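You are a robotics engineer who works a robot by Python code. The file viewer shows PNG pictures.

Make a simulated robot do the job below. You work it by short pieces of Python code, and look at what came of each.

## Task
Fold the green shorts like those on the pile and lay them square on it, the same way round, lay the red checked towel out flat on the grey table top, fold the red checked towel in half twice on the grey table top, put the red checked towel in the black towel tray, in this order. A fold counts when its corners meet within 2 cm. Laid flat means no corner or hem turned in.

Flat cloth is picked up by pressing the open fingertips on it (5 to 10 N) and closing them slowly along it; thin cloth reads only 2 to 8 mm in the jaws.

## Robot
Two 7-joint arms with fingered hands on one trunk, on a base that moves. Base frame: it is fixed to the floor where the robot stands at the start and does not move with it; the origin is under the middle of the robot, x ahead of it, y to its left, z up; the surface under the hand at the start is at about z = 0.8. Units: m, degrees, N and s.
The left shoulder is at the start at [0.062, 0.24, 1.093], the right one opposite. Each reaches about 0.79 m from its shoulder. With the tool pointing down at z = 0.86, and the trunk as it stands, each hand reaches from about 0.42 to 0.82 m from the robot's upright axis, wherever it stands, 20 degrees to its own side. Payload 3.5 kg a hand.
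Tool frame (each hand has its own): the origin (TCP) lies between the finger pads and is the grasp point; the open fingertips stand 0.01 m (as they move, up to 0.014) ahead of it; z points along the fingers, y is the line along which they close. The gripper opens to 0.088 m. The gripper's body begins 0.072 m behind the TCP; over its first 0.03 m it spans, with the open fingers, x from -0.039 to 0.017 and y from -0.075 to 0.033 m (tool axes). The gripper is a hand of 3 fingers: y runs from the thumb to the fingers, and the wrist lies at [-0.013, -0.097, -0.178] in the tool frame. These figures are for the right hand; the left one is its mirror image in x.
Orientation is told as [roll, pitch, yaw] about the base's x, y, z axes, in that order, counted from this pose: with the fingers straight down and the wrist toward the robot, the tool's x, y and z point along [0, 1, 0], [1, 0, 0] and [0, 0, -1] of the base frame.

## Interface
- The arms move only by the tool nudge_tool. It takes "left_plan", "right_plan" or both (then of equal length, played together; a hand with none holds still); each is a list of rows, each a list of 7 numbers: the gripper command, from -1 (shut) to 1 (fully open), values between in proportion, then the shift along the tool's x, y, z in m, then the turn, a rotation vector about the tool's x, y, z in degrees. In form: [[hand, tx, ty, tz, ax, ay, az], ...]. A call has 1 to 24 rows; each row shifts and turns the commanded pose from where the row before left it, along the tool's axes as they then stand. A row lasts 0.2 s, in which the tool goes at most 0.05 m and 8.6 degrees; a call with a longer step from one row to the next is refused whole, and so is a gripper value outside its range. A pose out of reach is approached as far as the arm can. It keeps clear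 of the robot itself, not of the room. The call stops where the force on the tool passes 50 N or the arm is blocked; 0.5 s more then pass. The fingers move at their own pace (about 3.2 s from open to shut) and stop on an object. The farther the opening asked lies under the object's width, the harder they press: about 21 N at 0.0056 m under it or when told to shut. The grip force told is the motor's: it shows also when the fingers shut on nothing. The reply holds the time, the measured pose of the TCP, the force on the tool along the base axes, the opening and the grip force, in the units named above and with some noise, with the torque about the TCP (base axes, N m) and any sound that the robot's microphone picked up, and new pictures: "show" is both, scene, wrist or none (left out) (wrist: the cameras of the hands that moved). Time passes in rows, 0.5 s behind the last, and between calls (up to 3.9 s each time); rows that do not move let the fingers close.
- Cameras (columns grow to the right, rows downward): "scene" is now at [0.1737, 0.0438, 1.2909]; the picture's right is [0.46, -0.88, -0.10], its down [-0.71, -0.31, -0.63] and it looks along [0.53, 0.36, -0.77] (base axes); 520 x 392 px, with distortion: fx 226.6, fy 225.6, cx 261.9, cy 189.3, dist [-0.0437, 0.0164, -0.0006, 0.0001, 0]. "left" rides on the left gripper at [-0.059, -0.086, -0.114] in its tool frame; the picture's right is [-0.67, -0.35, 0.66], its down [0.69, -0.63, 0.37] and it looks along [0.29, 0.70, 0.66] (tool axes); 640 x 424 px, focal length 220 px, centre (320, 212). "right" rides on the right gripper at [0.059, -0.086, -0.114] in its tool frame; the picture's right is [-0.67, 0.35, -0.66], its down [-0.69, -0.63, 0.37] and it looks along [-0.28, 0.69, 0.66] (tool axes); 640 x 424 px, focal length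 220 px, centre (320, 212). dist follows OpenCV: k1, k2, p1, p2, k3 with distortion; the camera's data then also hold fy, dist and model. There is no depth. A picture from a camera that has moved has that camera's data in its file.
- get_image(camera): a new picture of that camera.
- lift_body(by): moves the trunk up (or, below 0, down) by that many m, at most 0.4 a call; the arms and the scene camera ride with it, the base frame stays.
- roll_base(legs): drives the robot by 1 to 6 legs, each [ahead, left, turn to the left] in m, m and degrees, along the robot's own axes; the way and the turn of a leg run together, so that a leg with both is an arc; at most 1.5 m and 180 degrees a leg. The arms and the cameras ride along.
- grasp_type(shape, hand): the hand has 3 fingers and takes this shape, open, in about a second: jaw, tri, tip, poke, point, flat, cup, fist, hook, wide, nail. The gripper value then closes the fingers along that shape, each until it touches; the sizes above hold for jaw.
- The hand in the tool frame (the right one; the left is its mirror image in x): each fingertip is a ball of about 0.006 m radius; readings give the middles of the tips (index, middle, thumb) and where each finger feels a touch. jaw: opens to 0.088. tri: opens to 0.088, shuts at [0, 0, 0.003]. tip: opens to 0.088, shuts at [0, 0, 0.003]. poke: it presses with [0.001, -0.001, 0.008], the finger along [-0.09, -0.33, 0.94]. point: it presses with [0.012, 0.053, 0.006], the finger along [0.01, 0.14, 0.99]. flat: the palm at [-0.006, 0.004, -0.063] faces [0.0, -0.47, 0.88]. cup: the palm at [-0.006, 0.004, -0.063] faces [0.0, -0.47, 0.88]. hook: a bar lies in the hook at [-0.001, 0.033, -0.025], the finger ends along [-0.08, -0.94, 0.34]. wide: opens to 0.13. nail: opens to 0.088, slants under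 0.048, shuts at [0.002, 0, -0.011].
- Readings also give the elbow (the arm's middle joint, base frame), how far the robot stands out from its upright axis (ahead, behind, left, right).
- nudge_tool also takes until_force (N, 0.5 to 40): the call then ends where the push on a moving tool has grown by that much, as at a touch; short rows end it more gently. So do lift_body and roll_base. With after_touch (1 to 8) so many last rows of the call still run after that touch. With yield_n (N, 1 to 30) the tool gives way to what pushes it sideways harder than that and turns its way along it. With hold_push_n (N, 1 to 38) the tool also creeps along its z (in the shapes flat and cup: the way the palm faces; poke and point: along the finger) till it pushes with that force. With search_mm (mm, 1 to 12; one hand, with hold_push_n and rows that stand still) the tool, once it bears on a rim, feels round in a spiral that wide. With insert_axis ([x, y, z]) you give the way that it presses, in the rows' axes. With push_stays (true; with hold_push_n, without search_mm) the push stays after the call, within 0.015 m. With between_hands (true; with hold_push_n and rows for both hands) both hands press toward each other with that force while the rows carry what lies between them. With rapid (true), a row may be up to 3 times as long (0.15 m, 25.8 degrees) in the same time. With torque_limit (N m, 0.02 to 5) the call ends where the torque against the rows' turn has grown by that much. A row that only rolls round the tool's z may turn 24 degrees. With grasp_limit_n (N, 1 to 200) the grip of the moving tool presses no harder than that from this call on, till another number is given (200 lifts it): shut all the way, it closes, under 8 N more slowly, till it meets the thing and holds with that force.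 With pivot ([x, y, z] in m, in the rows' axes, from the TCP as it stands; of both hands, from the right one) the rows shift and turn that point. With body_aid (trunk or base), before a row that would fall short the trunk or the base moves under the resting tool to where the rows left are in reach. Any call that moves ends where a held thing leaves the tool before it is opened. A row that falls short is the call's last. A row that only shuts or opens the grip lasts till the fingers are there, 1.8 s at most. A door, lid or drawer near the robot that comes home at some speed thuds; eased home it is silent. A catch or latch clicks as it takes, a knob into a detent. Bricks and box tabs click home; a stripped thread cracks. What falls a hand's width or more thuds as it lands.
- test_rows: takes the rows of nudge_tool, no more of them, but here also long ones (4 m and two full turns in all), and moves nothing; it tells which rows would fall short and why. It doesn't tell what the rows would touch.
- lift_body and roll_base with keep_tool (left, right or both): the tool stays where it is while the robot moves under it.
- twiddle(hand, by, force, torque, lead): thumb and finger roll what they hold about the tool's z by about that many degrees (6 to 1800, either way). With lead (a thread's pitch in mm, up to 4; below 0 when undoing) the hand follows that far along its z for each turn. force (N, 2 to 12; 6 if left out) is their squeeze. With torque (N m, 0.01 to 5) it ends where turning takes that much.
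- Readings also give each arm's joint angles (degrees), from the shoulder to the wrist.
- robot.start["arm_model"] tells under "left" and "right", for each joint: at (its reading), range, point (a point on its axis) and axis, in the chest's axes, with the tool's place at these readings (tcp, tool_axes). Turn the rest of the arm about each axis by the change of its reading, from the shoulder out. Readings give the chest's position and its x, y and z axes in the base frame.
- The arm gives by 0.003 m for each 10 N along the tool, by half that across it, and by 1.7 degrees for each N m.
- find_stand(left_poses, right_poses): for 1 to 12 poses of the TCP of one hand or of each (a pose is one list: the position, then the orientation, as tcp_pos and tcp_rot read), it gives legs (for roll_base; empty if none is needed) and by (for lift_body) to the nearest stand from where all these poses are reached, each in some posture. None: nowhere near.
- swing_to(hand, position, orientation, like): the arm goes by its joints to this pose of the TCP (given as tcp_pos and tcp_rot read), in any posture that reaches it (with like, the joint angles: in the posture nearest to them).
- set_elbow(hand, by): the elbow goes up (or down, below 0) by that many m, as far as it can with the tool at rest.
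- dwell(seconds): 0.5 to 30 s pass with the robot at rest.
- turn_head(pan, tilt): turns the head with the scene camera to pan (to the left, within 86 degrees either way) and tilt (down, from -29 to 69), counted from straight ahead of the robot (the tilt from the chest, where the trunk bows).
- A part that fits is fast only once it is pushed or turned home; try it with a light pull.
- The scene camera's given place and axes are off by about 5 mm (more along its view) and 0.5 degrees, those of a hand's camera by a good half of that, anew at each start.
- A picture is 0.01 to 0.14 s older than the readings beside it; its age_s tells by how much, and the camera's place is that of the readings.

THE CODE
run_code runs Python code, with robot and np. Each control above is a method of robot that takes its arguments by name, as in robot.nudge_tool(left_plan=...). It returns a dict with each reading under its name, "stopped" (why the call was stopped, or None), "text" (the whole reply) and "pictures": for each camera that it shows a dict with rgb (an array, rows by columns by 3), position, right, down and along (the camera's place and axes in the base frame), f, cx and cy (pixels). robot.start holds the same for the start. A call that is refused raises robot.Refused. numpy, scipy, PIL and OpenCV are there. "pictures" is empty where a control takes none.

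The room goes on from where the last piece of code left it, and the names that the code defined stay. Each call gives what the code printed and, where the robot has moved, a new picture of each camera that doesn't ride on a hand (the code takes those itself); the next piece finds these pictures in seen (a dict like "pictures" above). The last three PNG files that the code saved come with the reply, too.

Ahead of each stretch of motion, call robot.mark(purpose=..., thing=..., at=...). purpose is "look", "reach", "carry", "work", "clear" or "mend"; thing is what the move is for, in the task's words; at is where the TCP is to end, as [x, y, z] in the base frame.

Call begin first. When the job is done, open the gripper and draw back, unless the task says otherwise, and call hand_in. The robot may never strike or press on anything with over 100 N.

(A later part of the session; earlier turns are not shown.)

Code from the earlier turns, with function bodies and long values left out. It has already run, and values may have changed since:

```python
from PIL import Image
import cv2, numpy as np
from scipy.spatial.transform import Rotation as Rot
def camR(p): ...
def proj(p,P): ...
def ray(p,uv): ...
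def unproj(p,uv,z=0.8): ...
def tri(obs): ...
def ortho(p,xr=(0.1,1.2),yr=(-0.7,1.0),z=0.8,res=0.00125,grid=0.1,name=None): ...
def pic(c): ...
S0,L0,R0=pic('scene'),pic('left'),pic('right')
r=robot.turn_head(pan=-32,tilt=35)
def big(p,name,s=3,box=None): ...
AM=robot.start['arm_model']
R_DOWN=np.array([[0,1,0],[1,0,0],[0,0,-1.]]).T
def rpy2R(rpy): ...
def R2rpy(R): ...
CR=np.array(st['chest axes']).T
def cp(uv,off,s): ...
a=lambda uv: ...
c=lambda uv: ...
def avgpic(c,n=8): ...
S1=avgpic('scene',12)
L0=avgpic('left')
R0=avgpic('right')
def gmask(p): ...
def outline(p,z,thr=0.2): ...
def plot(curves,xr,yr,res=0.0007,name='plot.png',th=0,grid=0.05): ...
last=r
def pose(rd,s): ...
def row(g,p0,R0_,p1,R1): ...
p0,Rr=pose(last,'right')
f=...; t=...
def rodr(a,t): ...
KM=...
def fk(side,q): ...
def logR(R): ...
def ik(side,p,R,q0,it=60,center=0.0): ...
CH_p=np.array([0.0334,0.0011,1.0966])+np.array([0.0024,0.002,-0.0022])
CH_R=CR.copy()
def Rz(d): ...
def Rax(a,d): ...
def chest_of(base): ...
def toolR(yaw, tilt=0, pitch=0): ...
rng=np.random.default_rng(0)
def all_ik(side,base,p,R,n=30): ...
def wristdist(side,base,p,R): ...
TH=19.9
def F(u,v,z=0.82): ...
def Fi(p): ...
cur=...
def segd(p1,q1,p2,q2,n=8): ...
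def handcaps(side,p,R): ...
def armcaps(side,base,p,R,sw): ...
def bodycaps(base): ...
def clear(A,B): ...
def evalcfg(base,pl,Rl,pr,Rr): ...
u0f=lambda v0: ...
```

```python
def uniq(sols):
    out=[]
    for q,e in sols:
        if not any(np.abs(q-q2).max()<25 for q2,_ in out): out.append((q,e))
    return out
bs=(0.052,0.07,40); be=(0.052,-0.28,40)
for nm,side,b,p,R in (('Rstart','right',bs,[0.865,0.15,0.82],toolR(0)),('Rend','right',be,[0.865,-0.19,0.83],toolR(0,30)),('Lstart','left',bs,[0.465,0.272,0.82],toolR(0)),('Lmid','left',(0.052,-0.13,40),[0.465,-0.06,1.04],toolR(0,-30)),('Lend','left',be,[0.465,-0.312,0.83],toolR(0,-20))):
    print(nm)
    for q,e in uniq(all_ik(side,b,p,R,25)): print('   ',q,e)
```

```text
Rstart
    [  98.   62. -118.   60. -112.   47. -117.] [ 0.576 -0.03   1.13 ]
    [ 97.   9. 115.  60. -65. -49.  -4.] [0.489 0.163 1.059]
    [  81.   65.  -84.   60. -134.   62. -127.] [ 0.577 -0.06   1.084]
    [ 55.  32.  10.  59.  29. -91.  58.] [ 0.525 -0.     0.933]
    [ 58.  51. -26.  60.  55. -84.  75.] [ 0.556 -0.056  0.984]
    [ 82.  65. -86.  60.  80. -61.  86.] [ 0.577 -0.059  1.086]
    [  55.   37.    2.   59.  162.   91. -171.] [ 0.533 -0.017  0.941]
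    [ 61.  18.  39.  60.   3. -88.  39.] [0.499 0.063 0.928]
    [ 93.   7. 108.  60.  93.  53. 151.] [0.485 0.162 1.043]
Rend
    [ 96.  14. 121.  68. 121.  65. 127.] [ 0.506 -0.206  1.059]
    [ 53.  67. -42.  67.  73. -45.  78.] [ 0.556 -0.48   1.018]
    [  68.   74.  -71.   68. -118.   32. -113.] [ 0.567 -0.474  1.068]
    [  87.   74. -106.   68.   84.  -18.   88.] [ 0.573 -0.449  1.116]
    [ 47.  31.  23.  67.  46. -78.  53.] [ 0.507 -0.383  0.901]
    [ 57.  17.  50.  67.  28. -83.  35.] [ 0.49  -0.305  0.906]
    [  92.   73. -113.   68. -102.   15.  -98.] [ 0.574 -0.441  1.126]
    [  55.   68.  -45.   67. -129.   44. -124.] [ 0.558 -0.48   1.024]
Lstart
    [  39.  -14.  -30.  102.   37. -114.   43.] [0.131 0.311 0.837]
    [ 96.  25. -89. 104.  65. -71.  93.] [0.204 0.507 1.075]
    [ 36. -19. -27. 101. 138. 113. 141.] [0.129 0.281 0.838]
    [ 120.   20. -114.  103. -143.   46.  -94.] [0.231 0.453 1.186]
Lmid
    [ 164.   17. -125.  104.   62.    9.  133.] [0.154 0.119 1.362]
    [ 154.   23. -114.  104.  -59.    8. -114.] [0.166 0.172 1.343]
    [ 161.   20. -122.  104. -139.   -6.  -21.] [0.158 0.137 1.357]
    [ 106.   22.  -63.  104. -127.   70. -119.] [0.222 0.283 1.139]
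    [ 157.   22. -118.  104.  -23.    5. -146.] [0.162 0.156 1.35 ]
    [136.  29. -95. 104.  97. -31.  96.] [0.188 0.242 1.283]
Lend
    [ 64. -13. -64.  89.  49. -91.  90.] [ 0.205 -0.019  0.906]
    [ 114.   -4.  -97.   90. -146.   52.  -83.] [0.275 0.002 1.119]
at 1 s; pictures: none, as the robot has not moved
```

```python
def brief(r):
    global last
    last=r
    for s in ('left','right'):
        print(s[0].upper(),'F',Fi(r[s+'_tcp_pos']).round(4),'rot',r[s+'_tcp_rot'],'f',r[s+'_ft_force'],'w',r[s+'_gripper_width'],'gf',r[s+'_grip_force'],'q',r[s+'_joint angles'])
    b=r['robot x, y, heading']; print('base F',Fi([b[0],b[1],0])[:2].round(4),round(b[2]-TH,2),'chest',r['chest position'],'head',r['head pan, tilt'],'t',r['clock'],'stopped',r['stopped'])
    known=('clock','left_tcp','right_tcp','left_ft','right_ft','left_torque','right_torque','left_grip','right_grip','left_shape','right_shape','left_fingertips','right_fingertips','left_joint','right_joint','left_elbow','right_elbow','trunk travel','robot x','stands out','chest ','head pan')
    for l in r['text'].split('\n'):
        if not l.startswith(known): print('  >>',l)
def leg_to(u,v,psi):
    b=last['robot x, y, heading']; d=Rz(-b[2])@(F(u,v,0)-np.array([b[0],b[1],0])); th=psi+TH-b[2]
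    k=1 if abs(th)<1e-3 else np.radians(th/2)/np.sin(np.radians(th/2))
    a_=k*Rz(-th/2)@d
    return [float(a_[0]),float(a_[1]),float(th)]
lg=leg_to(0.043,0.08,40); print(lg)
robot.mark(purpose="reach", thing="green shorts", at=F(0.865,0.15,0.82).tolist())
r=robot.roll_base(legs=[lg]); brief(r)
big(r['pictures']['scene'],'s.png',2)
```

```text
[0.05825857735559797, 0.07405182527057909, 59.9]
L F [0.0757 0.5967 1.0781] rot [-0.1, 0.1, 58.6] f [-2.2, 0.6, -1.1] w 0.0876 gf 0.1 q [-25.5, 88.4, 73.7, 131.4, 128.3, -105.0, 69.2]
R F [0.27   0.3365 1.1315] rot [-0.1, 0.1, 58.7] f [-0.8, 0.2, -1.7] w 0.0876 gf 0.1 q [143.8, 37.5, -74.0, 114.5, -118.0, 113.8, -108.6]
base F [0.0439 0.0812] 38.9 chest [0.031, 0.1183, 1.0966] head [-0.2, 37.8] t 4.5 stopped None
at 4 s; pictures: scene, s.png
```

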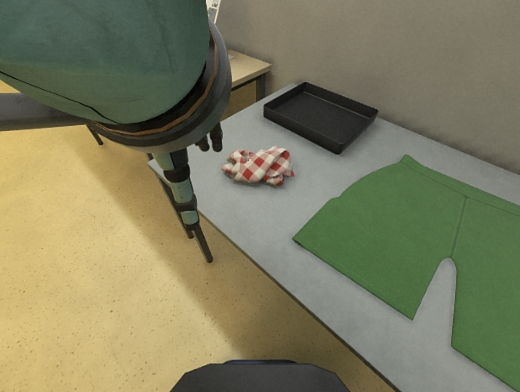

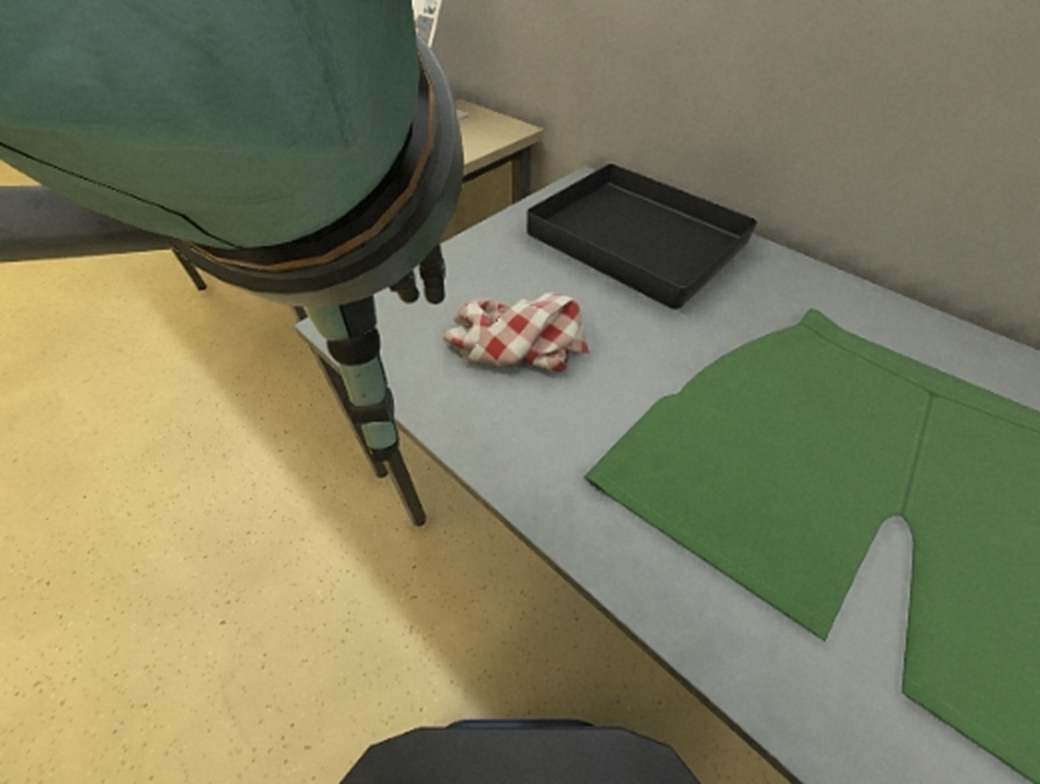

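```python
from scipy.interpolate import CubicSpline, PchipInterpolator
from scipy.spatial.transform import Slerp
S2=avgpic('scene',6); L2=avgpic('left',4); R2=avgpic('right',4)
cur=[]
for p,col in ((L0,(0,0,255)),(R0,(0,160,0)),(S2,(255,0,0)),(R2,(255,0,255))):
    cur+=[(o,col) for o in outline(p,0.817)]
plot(cur,(0.40,0.95),(-0.36,0.32),th=TH,res=0.0006,grid=0.02)
big(R2,'r.png',2)
def FR(yaw,tilt=0,pitch=0): return Rz(TH)@toolR(yaw,tilt,pitch)
def gv(w): return float(np.clip(w/0.044-1,-1,1))
def path(side,wps,n,ease=True,start=None):
    """wps: list of (frac, pos, R, grip); returns n poses"""
    p0,R0_=start if start is not None else pose(last,side)
    ts=np.array([0]+[w[0] for w in wps]); P=np.array([p0]+[w[1] for w in wps]); Rs=Rot.from_matrix([R0_]+[w[2] for w in wps])
    s=np.arange(0,n+1)/n
    if ease: s=0.55*s+0.45*(0.5-0.5*np.cos(np.pi*s))
    s=np.clip(s,0,1)
    pp=PchipInterpolator(ts,P)(s) if len(ts)>2 else P[0]+s[:,None]*(P[1]-P[0])
    RR=Slerp(ts,Rs)(s).as_matrix()
    g=[wps[min(np.searchsorted(ts[1:],x-1e-9),len(wps)-1)][3] for x in s]
    return [row(g[i+1],pp[i],RR[i],pp[i+1],RR[i+1]) for i in range(n)]
def okrows(rows): 
    A=np.array(rows); return np.linalg.norm(A[:,1:4],axis=1).max()<=0.0495 and np.linalg.norm(A[:,4:],axis=1).max()<=8.5
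def plan(L=None,R=None,nmin=3,ease=True):
    for n in range(nmin,97):
        d={}
        if L: d['left_plan']=path('left',L,n,ease)
        if R: d['right_plan']=path('right',R,n,ease)
        if all(okrows(v) for v in d.values()): return d
def test(d):
    t=robot.test_rows(**d); print(len(list(d.values())[0]),'rows:',[l for l in t['text'].split('\n') if 'fingertips' not in l])
d=plan(L=[(1,F(0.465,0.272,0.88),FR(0),gv(0.058))],R=[(1,F(0.865,0.15,0.88),FR(0),gv(0.058))]); test(d)
```

```text
18 rows: ['left hand would fall short: row 11, 12, 13, 14, 15, 16, 17, 18 (row 11: joint 1, 2 at its end (1 is at the shoulder); short by 0.027 m and 2.0 degrees; another posture of the arm reaches the last pose; with body_aid the robot looks for a place from which the rows are in reach)']
at 4 s; pictures: scene, plot.png, r.png
```

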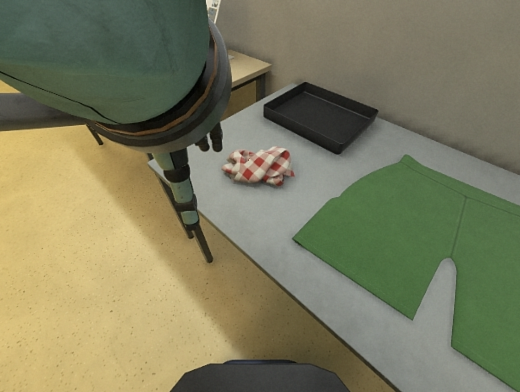

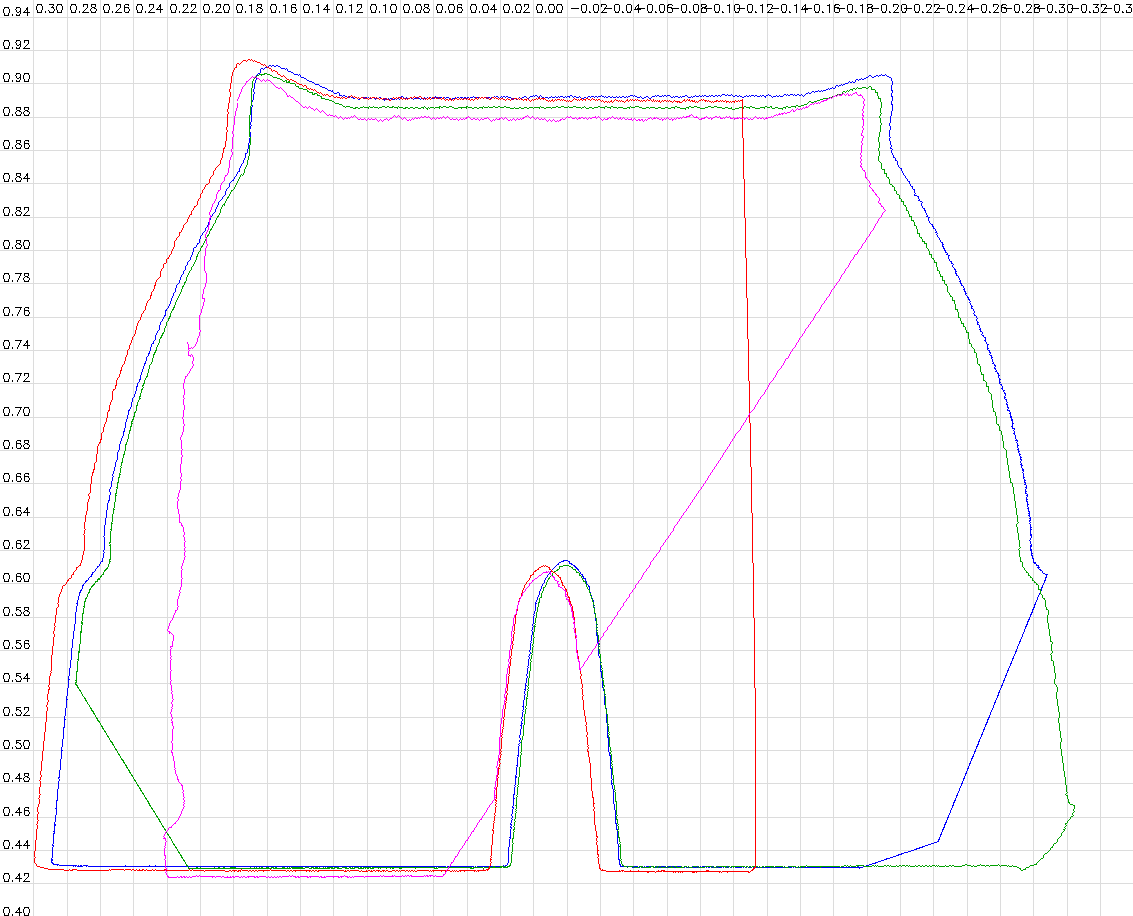

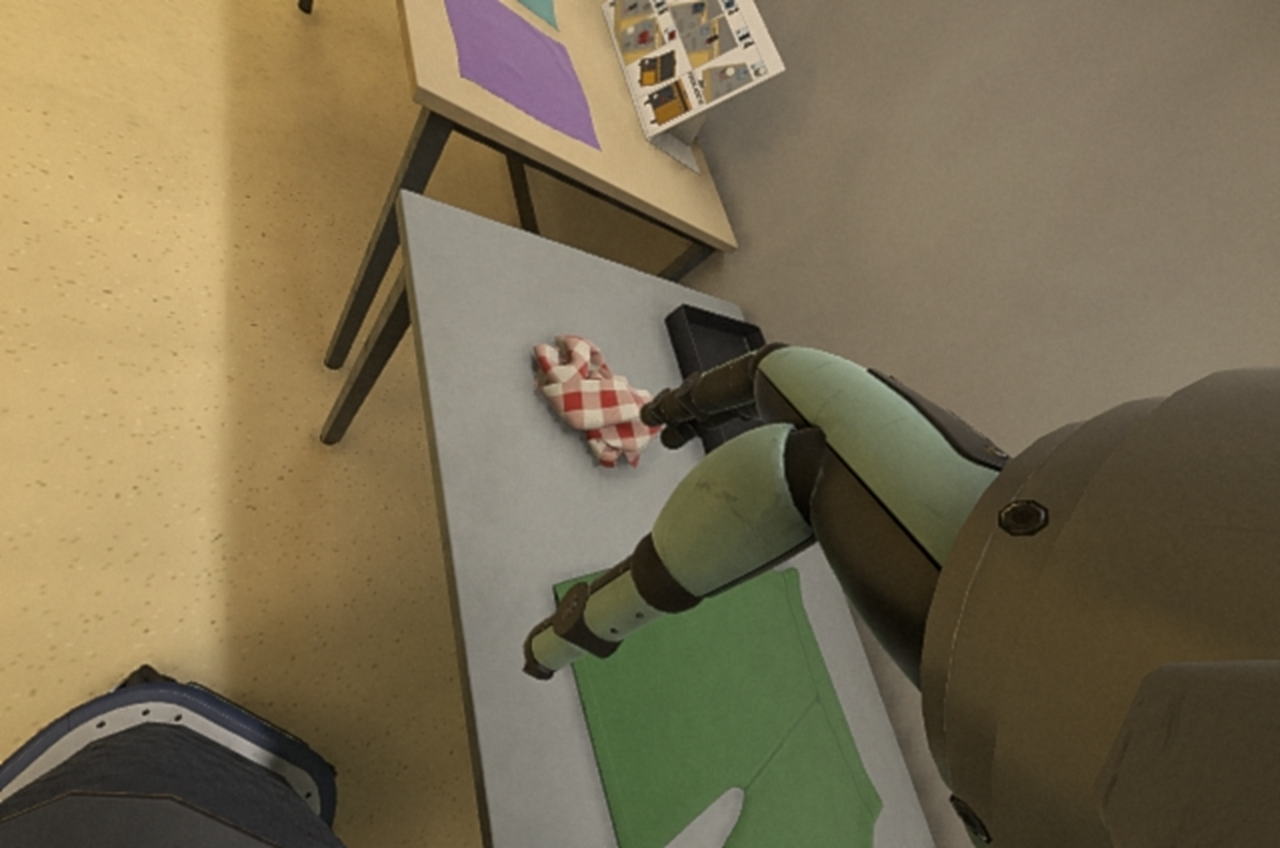

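```python
big(R2,'r.png',6,box=(290,0,400,90))
for via,yaw in (((0.2,0.65,1.05),30),((0.3,0.6,1.1),20),((0.3,0.5,1.15),10),((0.2,0.55,0.95),20),((0.25,0.65,1.15),10),((0.15,0.65,0.95),30),((0.35,0.55,1.0),20),((0.3,0.6,0.95),20)):
    d=plan(L=[(0.5,F(*via),FR(yaw),gv(0.058)),(1,F(0.465,0.283,0.88),FR(0),gv(0.058))],R=[(1,F(0.865,0.16,0.88),FR(0),gv(0.058))]); print(via); test(d)
```

```text
(0.2, 0.65, 1.05)
Traceback (most recent call last):
  File "code13", line 4, in <module>
    d=plan(L=[(0.5,F(*via),FR(yaw),gv(0.058)),(1,F(0.465,0.283,0.88),FR(0),gv(0.058))],R=[(1,F(0.865,0.16,0.88),FR(0),gv(0.058))]); print(via); test(d)
                                                                                                                                                ~~~~^^^
  File "code12", line 32, in test
    t=robot.test_rows(**d); print(len(list(d.values())[0]),'rows:',[l for l in t['text'].split('\n') if 'fingertips' not in l])
Refused: the rows must be a list of 1 to 24 entries
at 4 s; pictures: r.png
```

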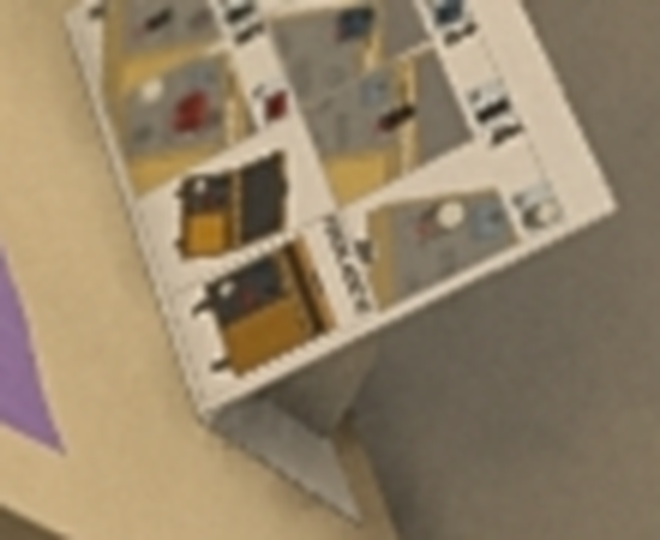

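```python
for via,yaw in (((0.2,0.65,1.05),30),((0.3,0.6,1.1),20),((0.3,0.5,1.15),10),((0.2,0.55,0.95),20),((0.25,0.65,1.15),10),((0.15,0.65,0.95),30),((0.35,0.55,1.0),20),((0.3,0.6,0.95),20)):
    d=plan(L=[(0.4,F(*via),FR(yaw),gv(0.058)),(1,F(0.465,0.283,0.88),FR(0),gv(0.058))],R=[(1,F(0.865,0.16,0.88),FR(0),gv(0.058))],ease=False); print(via)
    if len(d['left_plan'])<=24: test(d)
```

```text
(0.2, 0.65, 1.05)
(0.3, 0.6, 1.1)
21 rows: ['every row is in reach']
(0.3, 0.5, 1.15)
19 rows: ['every row is in reach']
(0.2, 0.55, 0.95)
17 rows: ['every row is in reach']
(0.25, 0.65, 1.15)
(0.15, 0.65, 0.95)
(0.35, 0.55, 1.0)
18 rows: ['every row is in reach']
(0.3, 0.6, 0.95)
17 rows: ['every row is in reach']
at 4 s; pictures: scene
```

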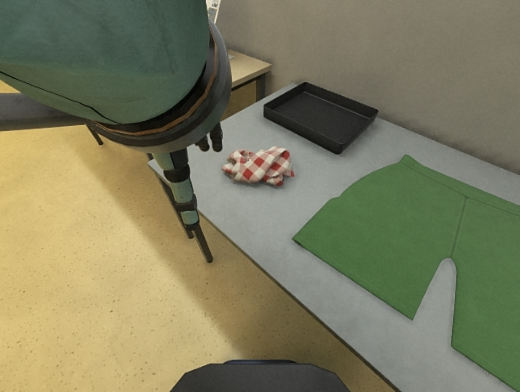

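```python
def longtest(L=None,R=None):
    d={}
    for s,W in (('left',L),('right',R)):
        if W:
            p,Rm=pose(last,s); rows=[]
            for (p1,R1) in W: rows.append(row(0,p,Rm,p1,R1)); p,Rm=np.array(p1),R1
            d[s+'_plan']=rows
    test(d)
for via,yaw in (((0.2,0.55,0.95),20),((0.35,0.55,1.0),20),((0.3,0.6,0.95),20),((0.25,0.5,0.95),20),((0.3,0.5,1.05),20)):
    L=[(F(*via),FR(yaw)),(F(0.465,0.283,0.88),FR(0)),(F(0.465,0.283,0.82),FR(0)),(F(0.465,0.15,1.04),FR(0,-30)),(F(0.465,0.15,1.04),FR(0,-30)),(F(0.465,-0.30+0.34,0.83),FR(0,-20))]
    R=[(F(0.51,0.26,1.03),FR(23)),(F(0.865,0.16,0.88),FR(0)),(F(0.865,0.16,0.82),FR(0)),(F(0.865,0.09,0.945),FR(0,10)),(F(0.865,0.23,0.945),FR(0,10)),(F(0.865,-0.18+0.34,0.83),FR(0,35))]
    print(via); longtest(L,R)
```

```text
(0.2, 0.55, 0.95)
6 rows: ['every row is in reach']
(0.35, 0.55, 1.0)
6 rows: ['every row is in reach']
(0.3, 0.6, 0.95)
6 rows: ['every row is in reach']
(0.25, 0.5, 0.95)
6 rows: ['every row is in reach']
(0.3, 0.5, 1.05)
6 rows: ['every row is in reach']
at 4 s; pictures: scene
```

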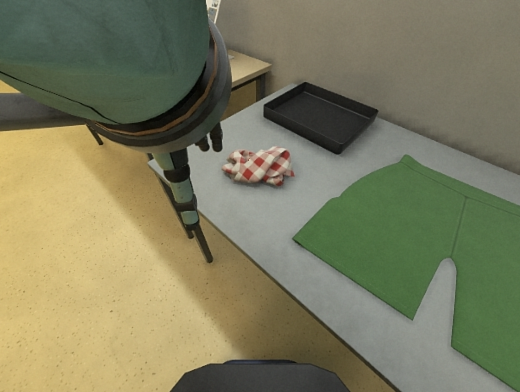

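```python
def go(d,**kw):
    n=len(list(d.values())[0]); r=None
    for i in range(0,n,24):
        r=robot.nudge_tool(**{k:v[i:i+24] for k,v in d.items()},**kw)
        if r['stopped']: break
    brief(r); return r
d=plan(L=[(0.45,F(0.29,0.52,0.98),FR(20),gv(0.058)),(1,F(0.465,0.283,0.875),FR(0),gv(0.058))],R=[(1,F(0.865,0.16,0.885),FR(0),gv(0.058))],nmin=21)
test(d)
robot.mark(purpose="reach", thing="green shorts, left hem and waist corners", at=F(0.465,0.283,0.875).tolist())
r=go(d)
print(r['left_fingertips'],r['right_fingertips'],r['left_elbow'],r['right_elbow'])
r=robot.turn_head(pan=-38,tilt=38); brief(r)
S3=avgpic('scene',4); L3=avgpic('left',4); R3=avgpic('right',4)
big(S3,'s.png',2); big(L3,'l.png',2); big(R3,'r.png',2)
```

```text
21 rows: ['every row is in reach']
L F [0.465  0.2826 0.8755] rot [0.2, -0.1, 19.8] f [-2.7, 1.5, -1.8] w 0.0598 gf 0.1 q [75.6, 20.0, -58.0, 106.3, 70.7, -101.6, 82.2]
R F [0.8652 0.1596 0.8856] rot [-0.1, 0.2, 20.0] f [-0.1, -1.1, -2.4] w 0.06 gf 0.0 q [93.9, 65.7, -94.2, 60.2, -124.5, 64.2, -132.1]
base F [0.044  0.0812] 38.9 chest [0.0346, 0.1188, 1.0963] head [-0.2, 37.8] t 10.6 stopped None
  >> left joints allow a turn about the tool's z of: [150.0, -60.0]
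  >> right joints allow a turn about the tool's z of: [40.0, -30.0]
[[-0.005, 0.0356, 0.0035], [0.0091, 0.0353, 0.0029], [-0.0004, -0.0362, 0.0032]] [[0.0053, 0.0346, 0.0035], [-0.0095, 0.0355, 0.0028], [-0.0003, -0.0364, 0.0018]] [-0.001, 0.532, 0.981] [0.549, 0.144, 1.132]
L F [0.4651 0.2827 0.8758] rot [0.2, -0.1, 19.8] f [-2.3, 1.7, -1.8] w 0.0598 gf 0.1 q [75.7, 20.0, -58.0, 106.3, 70.8, -101.6, 82.2]
R F [0.8649 0.1596 0.8862] rot [-0.1, 0.2, 20.0] f [-0.1, -1.2, -2.6] w 0.06 gf 0.2 q [94.0, 65.8, -94.3, 60.4, -124.5, 64.3, -132.1]
base F [0.044  0.0812] 38.9 chest [0.0348, 0.1188, 1.0963] head [-37.9, 37.9] t 12.1 stopped None
at 12 s; pictures: scene, s.png, l.png, r.png
```

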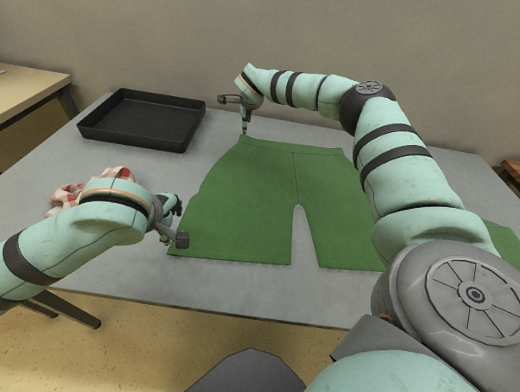

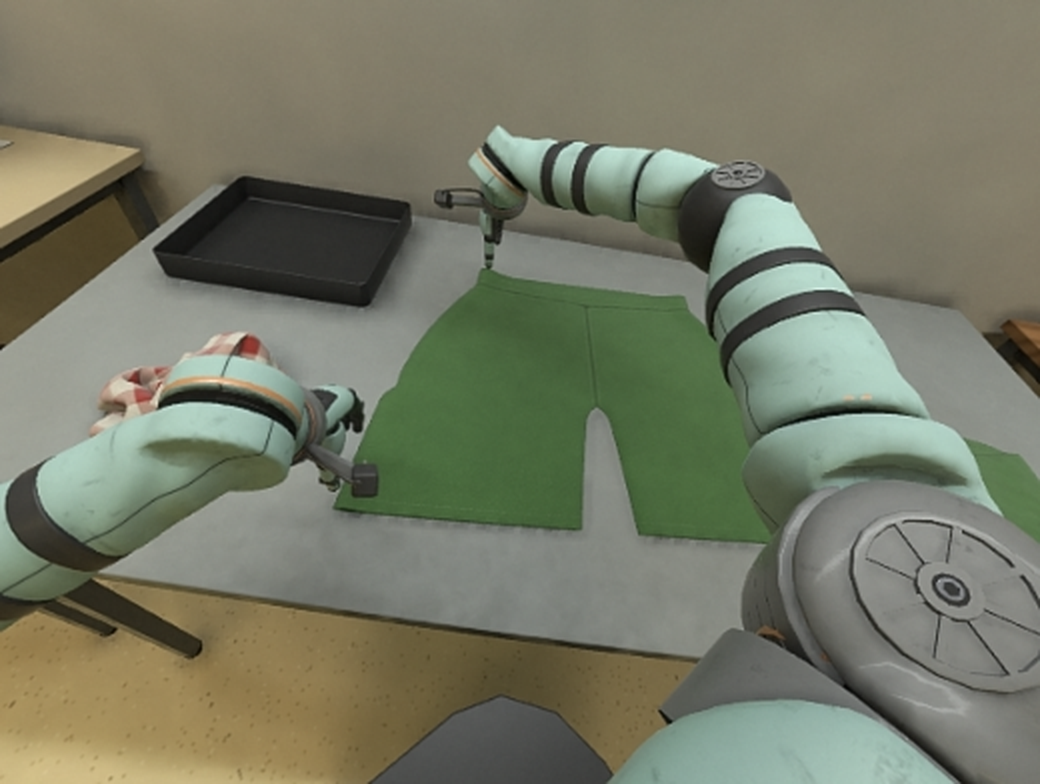

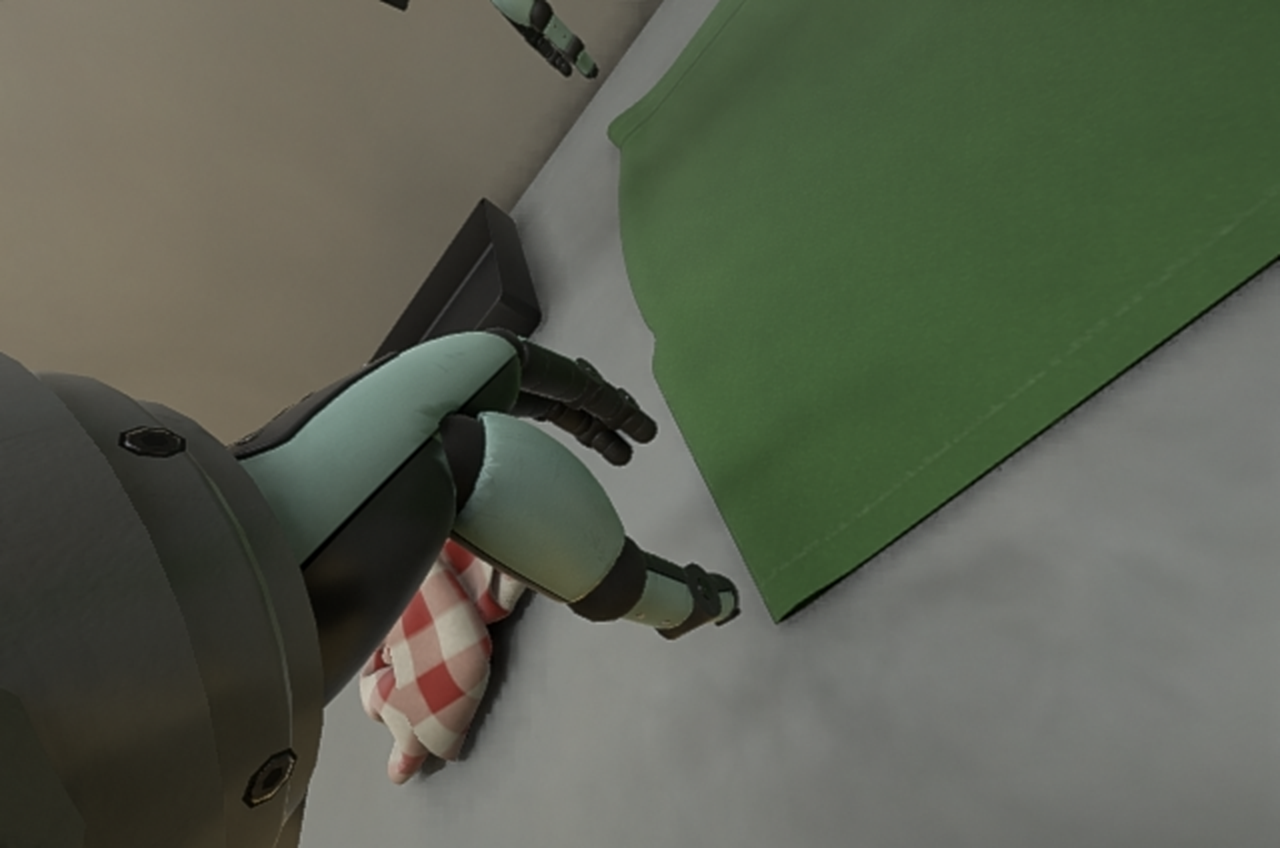

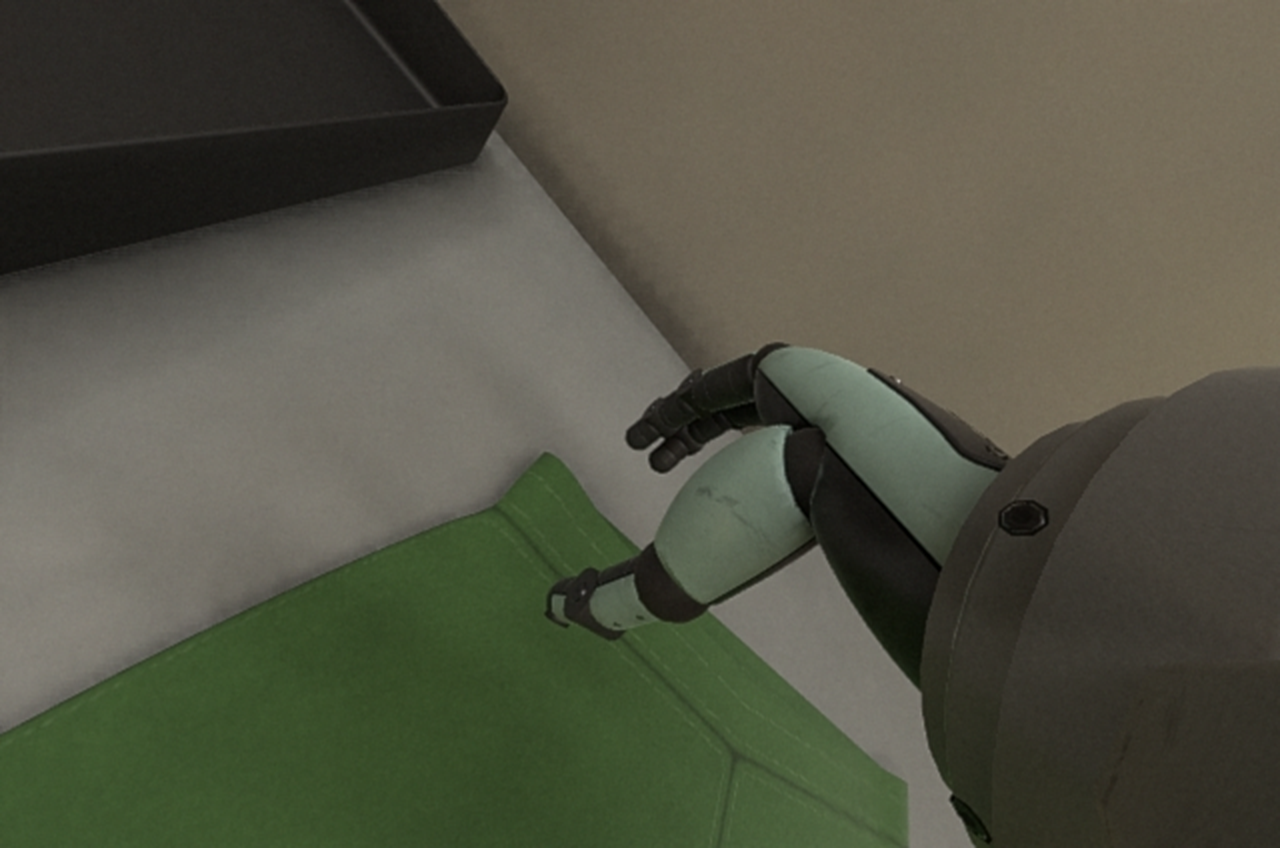

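```python
h=lambda uv:cp(uv,(0,0),2)
def T(*obs): 
    X,e=tri(obs); return Fi(X).round(4),e
print('waist corner',T((R3,h((548,452))),(L3,h((610,128))),(S3,h((485,269))),(S2,h((811,309)))))
print('waist seam end',T((R3,h((495,506))),(L3,h((621,148))),(S3,h((478,284))),(S2,h((797,324)))))
print('centre seam top',T((R3,h((736,758))),(S3,h((588,307))),(S2,h((932,394)))))
print('hem corner',T((L3,h((777,623))),(S3,h((334,508))),(S2,h((585,477))),(R2,h((553,585)))))
print('tray corner bottom',T((R3,h((474,162))),(L3,h((541,322)))))
def Fortho(p,ur,vr,z,res=0.0005,grid=0.05,name=None,marks=()):
    q=dict(p); Rm=Rz(-TH)
    for k in ('position','right','down','along'): q[k]=Rm@p[k]
    im=ortho(q,ur,vr,z,res,grid)
    for m in marks: cv2.circle(im,(int((vr[1]-m[1])/res),int((ur[1]-m[0])/res)),max(2,int(0.004/res)),(255,0,255),1)
    if name: Image.fromarray(im).save(name)
    return im
A=Fortho(R3,(0.75,0.95),(-0.05,0.25),0.822,0.0004,0.02); B=Fortho(L3,(0.38,0.58),(0.05,0.35),0.817,0.0004,0.02)
Image.fromarray(np.vstack([A,B])).save('o.png')
```

```text
waist corner (array([0.9075, 0.1725, 0.8208]), [0.0049, 0.0099, 0.0046, 0.007])
waist seam end (array([0.8706, 0.1793, 0.8127]), [0.0011, 0.0079, 0.0043, 0.0073])
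centre seam top (array([ 0.8515, -0.0147,  0.8069]), [0.0011, 0.0046, 0.0037])
hem corner (array([0.4373, 0.2978, 0.8036]), [0.0041, 0.0038, 0.0039, 0.0028])
tray corner bottom (array([1.5245, 0.5427, 0.4529]), [0.0245, 0.0245])
at 12 s; pictures: o.png
```

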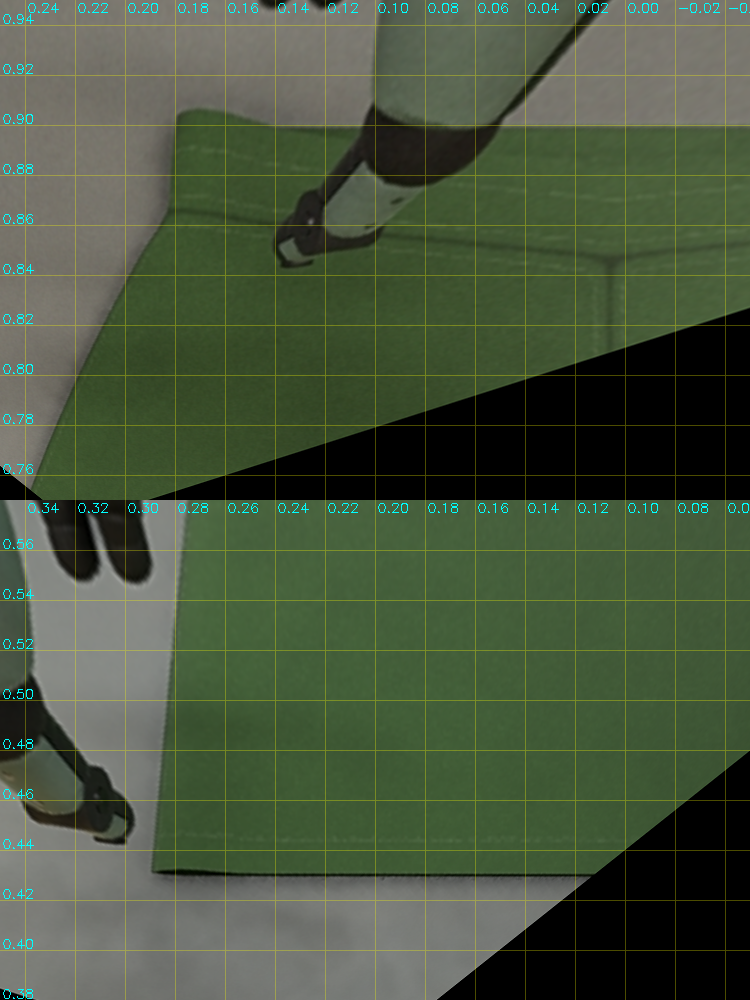

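```python
from scipy.optimize import least_squares
views={'S0':(S0,'scene',0,3),'S1':(S1,'scene',0,3),'L0':(L0,'left',0,2),'R0':(R0,'right',0,2),'S2':(S2,'scene',1,2),'R2':(R2,'right',1,2),'S3':(S3,'scene',1,2),'L3':(L3,'left',1,2),'R3':(R3,'right',1,2)}
OBS={
'hemL_in':dict(S0=(847,697),L0=(1103,335),R0=(340,466),S1=(573,761),S2=(827,639),S3=(581,528)),
'hemR_in':dict(S0=(934,704),L0=(1160,246),R0=(419,494),S1=(663,732),S2=(903,692),S3=(639,533)),
'crotch':dict(S0=(897,526),L0=(870,266),R0=(447,335),S2=(899,516),S3=(597,407),R2=(737,787)),
'hemL_out':dict(S0=(521,668),L0=(887,677),S1=(159,885),S2=(585,477),S3=(334,508),L3=(777,623),R2=(553,585)),
'hemR_out':dict(S0=(1323,728),S1=(974,629)),
'seamtop':dict(S0=(904,380),L0=(716,250),R0=(504,222),S2=(932,394),S3=(588,307),R3=(736,758)),
'wseamL':dict(S0=(745,362),L0=(633,367),R0=(369,105),S2=(797,324),S3=(478,284),R3=(495,506),L3=(621,148)),
'wcornerL':dict(S0=(752,342),L0=(618,355),R0=(387,91),S2=(811,309),S3=(485,269),R3=(548,452),L3=(610,128)),
'tabFL':dict(S0=(15,691),R2=(400,189),S2=(296,327)),
'tabFR':dict(S1=(1543,628),R0=(853,758)),
'trayFRb':dict(S0=(587,415),S2=(678,309),S3=(367,306),L3=(541,322)),
}
st0=robot.start
def tipw(rd,s,i): p,Rm=pose(rd,s); return p+Rm@np.array(rd[s+'_fingertips'][i])
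KN=[('R3',tipw(last,'right',0),(641,436)),('R3',tipw(last,'right',1),(664,458)),('L3',tipw(last,'left',0),(642,428)),('L3',tipw(last,'left',1),(618,451)),
('R0',tipw(st0,'right',0),(654,414)),('R0',tipw(st0,'right',1),(675,436)),('L0',tipw(st0,'left',0),(628,404)),('L0',tipw(st0,'left',1),(607,429)),
('S1',tipw(st0,'right',0),(612,438)),('S1',tipw(st0,'right',1),(652,440)),('S0',tipw(st0,'right',1),(1087,422)),('S0',tipw(st0,'left',2),(367,455)),('S3',tipw(last,'right',2),(489,264)),('L3',tipw(last,'right',2),(592,72))]
for v_,X,uv in KN: print(v_,((proj(views[v_][0],X)+.5)*views[v_][3]-.5).round(0),uv)
def corr(p,x):
    q=dict(p); C=camR(p); q['position']=p['position']+C.T@x[:3]
    C2=(C.T@Rot.from_rotvec(x[3:6]).as_matrix()).T
    q['right'],q['down'],q['along']=C2; return q
names=list(OBS); ci={'scene':0,'left':6,'right':12}
def res(x):
    out=[x[0:6]/[.004,.004,.007,.007,.007,.007],x[6:12]/([.0025]*3+[.004]*3),x[12:18]/([.0025]*3+[.004]*3),x[18:21]/[.01,.01,.015]]
    cam={k:corr(v[0],x[ci[v[1]]:ci[v[1]]+6]) for k,v in views.items()}
    Rb=Rz(np.degrees(x[20])); tb=np.array([x[18],x[19],0])
    for i,n in enumerate(names):
        X=x[21+3*i:24+3*i]
        for k,uv in OBS[n].items():
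            Xk=X if views[k][2]==1 else Rb@X+tb
            out.append((proj(cam[k],Xk)-cp(uv,(0,0),views[k][3]))/(0.6 if n[0]!='w' else 1.0))
    for k,X,uv in KN: out.append((proj(cam[k],X)-cp(uv,(0,0),views[k][3]))/1.5)
    return np.concatenate(out)
x0=np.r_[np.zeros(21),np.concatenate([tri([(views[k][0],cp(uv,(0,0),views[k][3])) for k,uv in OBS[n].items()])[0] for n in names])]
sol=least_squares(res,x0,loss='soft_l1'); x=sol.x
print('rms',np.sqrt(np.mean(res(x)**2)),np.abs(res(x)).max())
for k,i in ci.items(): print(k,x[i:i+3]*1000,np.degrees(x[i+3:i+6]))
print(x[18:20],np.degrees(x[20]))
for i,n in enumerate(names): print(n,Fi(x[21+3*i:24+3*i]))
CAL={k:x[i:i+6].copy() for k,i in ci.items()}
```

```text
R3 [642. 434.] (641, 436)
R3 [668. 457.] (664, 458)
L3 [637. 435.] (642, 428)
L3 [613. 459.] (618, 451)
R0 [657. 412.] (654, 414)
R0 [677. 434.] (675, 436)
L0 [624. 412.] (628, 404)
L0 [605. 435.] (607, 429)
S1 [616. 443.] (612, 438)
S1 [654. 445.] (652, 440)
S0 [1090.  424.] (1087, 422)
S0 [369. 458.] (367, 455)
S3 [490. 267.] (489, 264)
L3 [586.  76.] (592, 72)
rms 0.7426986751128755 3.5714688063582876
scene [ 0.1233 -0.209  -2.6424] [-0.5255  0.19   -0.2534]
left [-0.9618  1.8867  1.1763] [-0.3439 -0.2778 -0.0632]
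right [ 1.2903 -0.519  -4.7347] [ 0.0205 -0.017  -0.1115]
[-0.0005 -0.0007] -0.04812212279118513
hemL_in [0.4351 0.0146 0.8037]
hemR_in [ 0.4348 -0.0548  0.8039]
crotch [ 0.6239 -0.0181  0.8008]
hemL_out [0.433  0.2951 0.8084]
hemR_out [ 0.4332 -0.3293  0.8151]
seamtop [ 0.85   -0.0185  0.806 ]
wseamL [0.8729 0.1785 0.8081]
wcornerL [0.913  0.1733 0.8136]
tabFL [0.3707 0.8105 0.7922]
tabFR [ 0.2615 -0.8189  0.8102]
trayFRb [0.7842 0.3501 0.8022]
at 12 s; pictures: none, as the robot has not moved
```

```python
def pic(c): return corr(robot.get_image(camera=c)['pictures'][c],CAL[c])
def snap(n=3):
    global S,L,R
    S,L,R=avgpic('scene',n),avgpic('left',n),avgpic('right',n)
def two(name='w.png',s=1.3):
    im=np.hstack([L['rgb'],R['rgb']]); Image.fromarray(im).resize((int(im.shape[1]*s),int(im.shape[0]*s)),Image.LANCZOS).save(name)
def zoomtips(name='z.png'):
    a_=L['rgb'][150:400,230:480]; b_=R['rgb'][150:400,160:410]
    Image.fromarray(np.hstack([a_,b_])).resize((1500,750),Image.LANCZOS).save(name)
W0=0.046
robot.mark(purpose="reach", thing="green shorts, left hem and waist corners", at=F(0.471,0.273,0.812).tolist())
d=plan(L=[(1,F(0.471,0.273,0.826),FR(0),gv(W0))],R=[(1,F(0.873,0.160,0.828),FR(0),gv(W0))],nmin=5)
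r=go(d)
still=lambda g,n:[[g,0,0,0,0,0,0]]*n
r=go(dict(left_plan=still(gv(W0),8),right_plan=still(gv(W0),8)),hold_push_n=7)
print(r['left_fingertips'],r['right_fingertips'])
snap(); zoomtips()
```

```text
L F [0.4711 0.2722 0.826 ] rot [-0.2, 0.1, 19.8] f [-2.3, 2.2, 0.2] w 0.0456 gf 0.1 q [71.1, 17.2, -61.7, 102.0, 62.2, -94.9, 78.9]
R F [0.8733 0.1604 0.8272] rot [-0.1, 0.2, 20.0] f [-0.2, -1.0, -0.6] w 0.0456 gf 0.1 q [87.4, 60.2, -93.3, 52.6, -123.7, 57.5, -130.1]
base F [0.044  0.0812] 38.9 chest [0.0348, 0.1187, 1.0963] head [-37.9, 37.9] t 13.6 stopped None
  >> left joints allow a turn about the tool's z of: [130.0, -60.0]
  >> right joints allow a turn about the tool's z of: [30.0, -30.0]
L F [0.4703 0.2723 0.8113] rot [-0.2, -0.1, 19.7] f [-2.4, 1.5, 7.8] w 0.046 gf 0.1 q [69.5, 17.0, -62.7, 100.7, 59.6, -92.4, 77.5]
R F [0.8733 0.1602 0.812 ] rot [0.0, -0.3, 20.0] f [1.6, -0.8, 6.3] w 0.0462 gf 0.0 q [85.6, 58.4, -93.1, 50.4, -124.0, 55.3, -129.0]
base F [0.044  0.0812] 38.9 chest [0.0329, 0.1173, 1.0967] head [-37.9, 37.9] t 15.5 stopped None
  >> left_mean force: [-2.09, 1.69, 1.49]
  >> right_mean force: [0.34, -0.54, 1.13]
  >> left joints allow a turn about the tool's z of: [130.0, -70.0]
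  >> right joints allow a turn about the tool's z of: [30.0, -20.0]
[[-0.0048, 0.0287, 0.0025], [0.0087, 0.0287, 0.0034], [0.0001, -0.0303, 0.002]] [[0.0049, 0.0291, 0.0039], [-0.0094, 0.0283, 0.0028], [0.0001, -0.0308, 0.0019]]
at 16 s; pictures: scene, z.png
```

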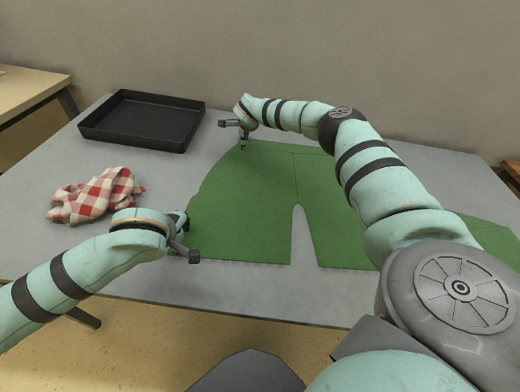

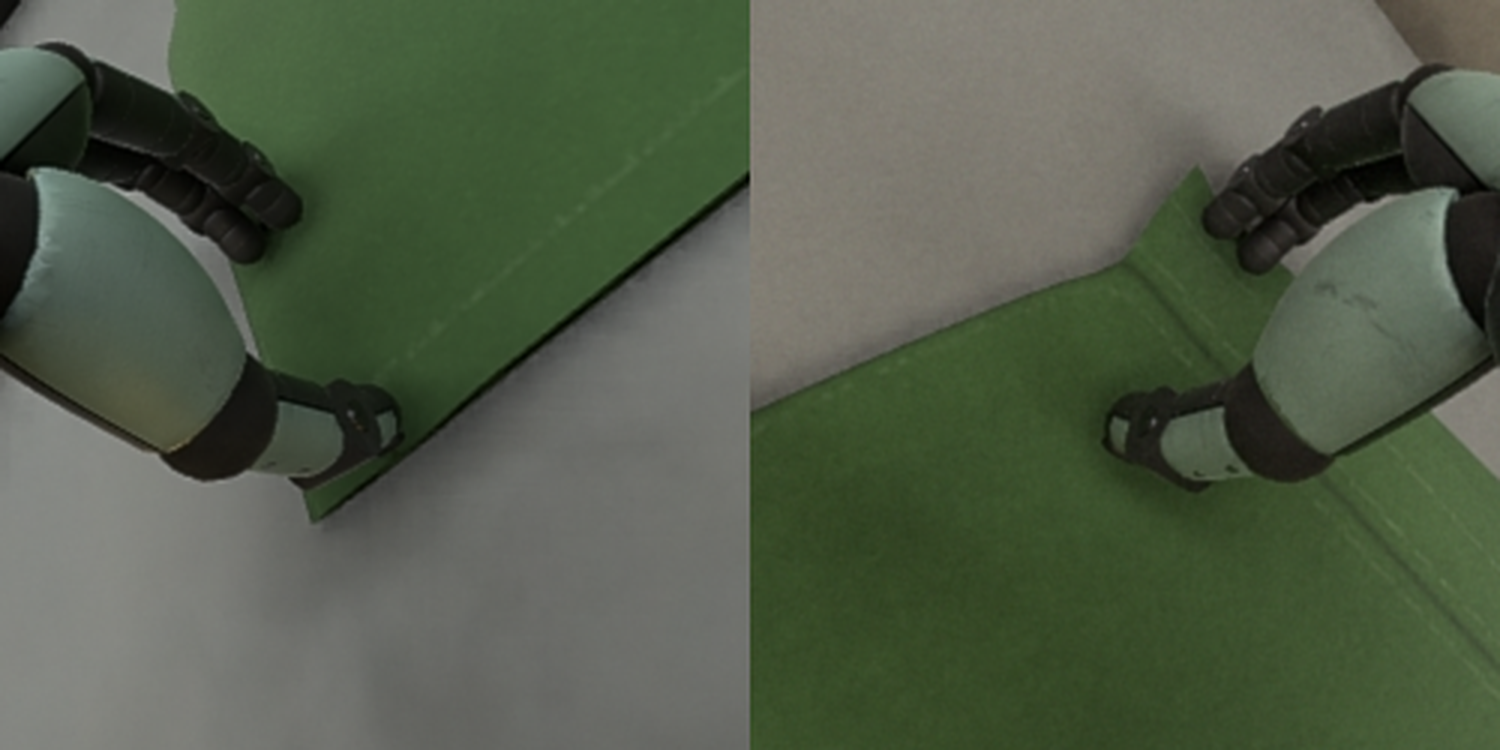

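```python
def closerows(w0,shift,n=8,wend=0.013):
    rows=[[gv(w0+(wend-w0)*(i+1)/n),0,shift*(w0-wend)/2/n,0,0,0,0] for i in range(n)]
    rows+=[[-1,0,shift*0.002,0,0,0,0]]*2+[[-1,0,0,0,0,0,0]]*2
    return rows
robot.mark(purpose="work", thing="green shorts: pinch the corners", at=F(0.491,0.273,0.812).tolist())
r=go(dict(left_plan=closerows(W0,1),right_plan=closerows(W0,-1)),hold_push_n=7)
print(r['left_fingertips'],r['right_fingertips'])
snap(); zoomtips()
```

```text
L F [0.4911 0.2724 0.81  ] rot [-0.3, -0.2, 19.7] f [-4.4, 3.6, 7.8] w 0.0118 gf 21.0 q [71.1, 14.7, -62.2, 94.9, 59.1, -89.2, 74.2]
R F [0.8521 0.1602 0.8106] rot [0.1, -0.5, 20.0] f [3.9, -1.7, 7.3] w 0.0092 gf 20.7 q [86.3, 62.2, -94.7, 60.3, -129.2, 56.9, -121.2]
base F [0.044  0.0812] 38.9 chest [0.0326, 0.117, 1.0965] head [-37.9, 37.9] t 18.4 stopped None
  >> left_mean force: [-3.91, 2.72, 6.98]
  >> right_mean force: [3.2, -0.42, 6.5]
  >> left joints allow a turn about the tool's z of: [110.0, -70.0]
  >> right joints allow a turn about the tool's z of: [40.0, -30.0]
[[-0.0048, 0.0105, 0.002], [0.0092, 0.0096, 0.0018], [-0.004, -0.003, 0.0002]] [[0.0061, 0.008, 0.0022], [-0.0087, 0.0085, 0.0013], [0.0003, -0.0013, -0.0011]]
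at 18 s; pictures: scene, z.png
```

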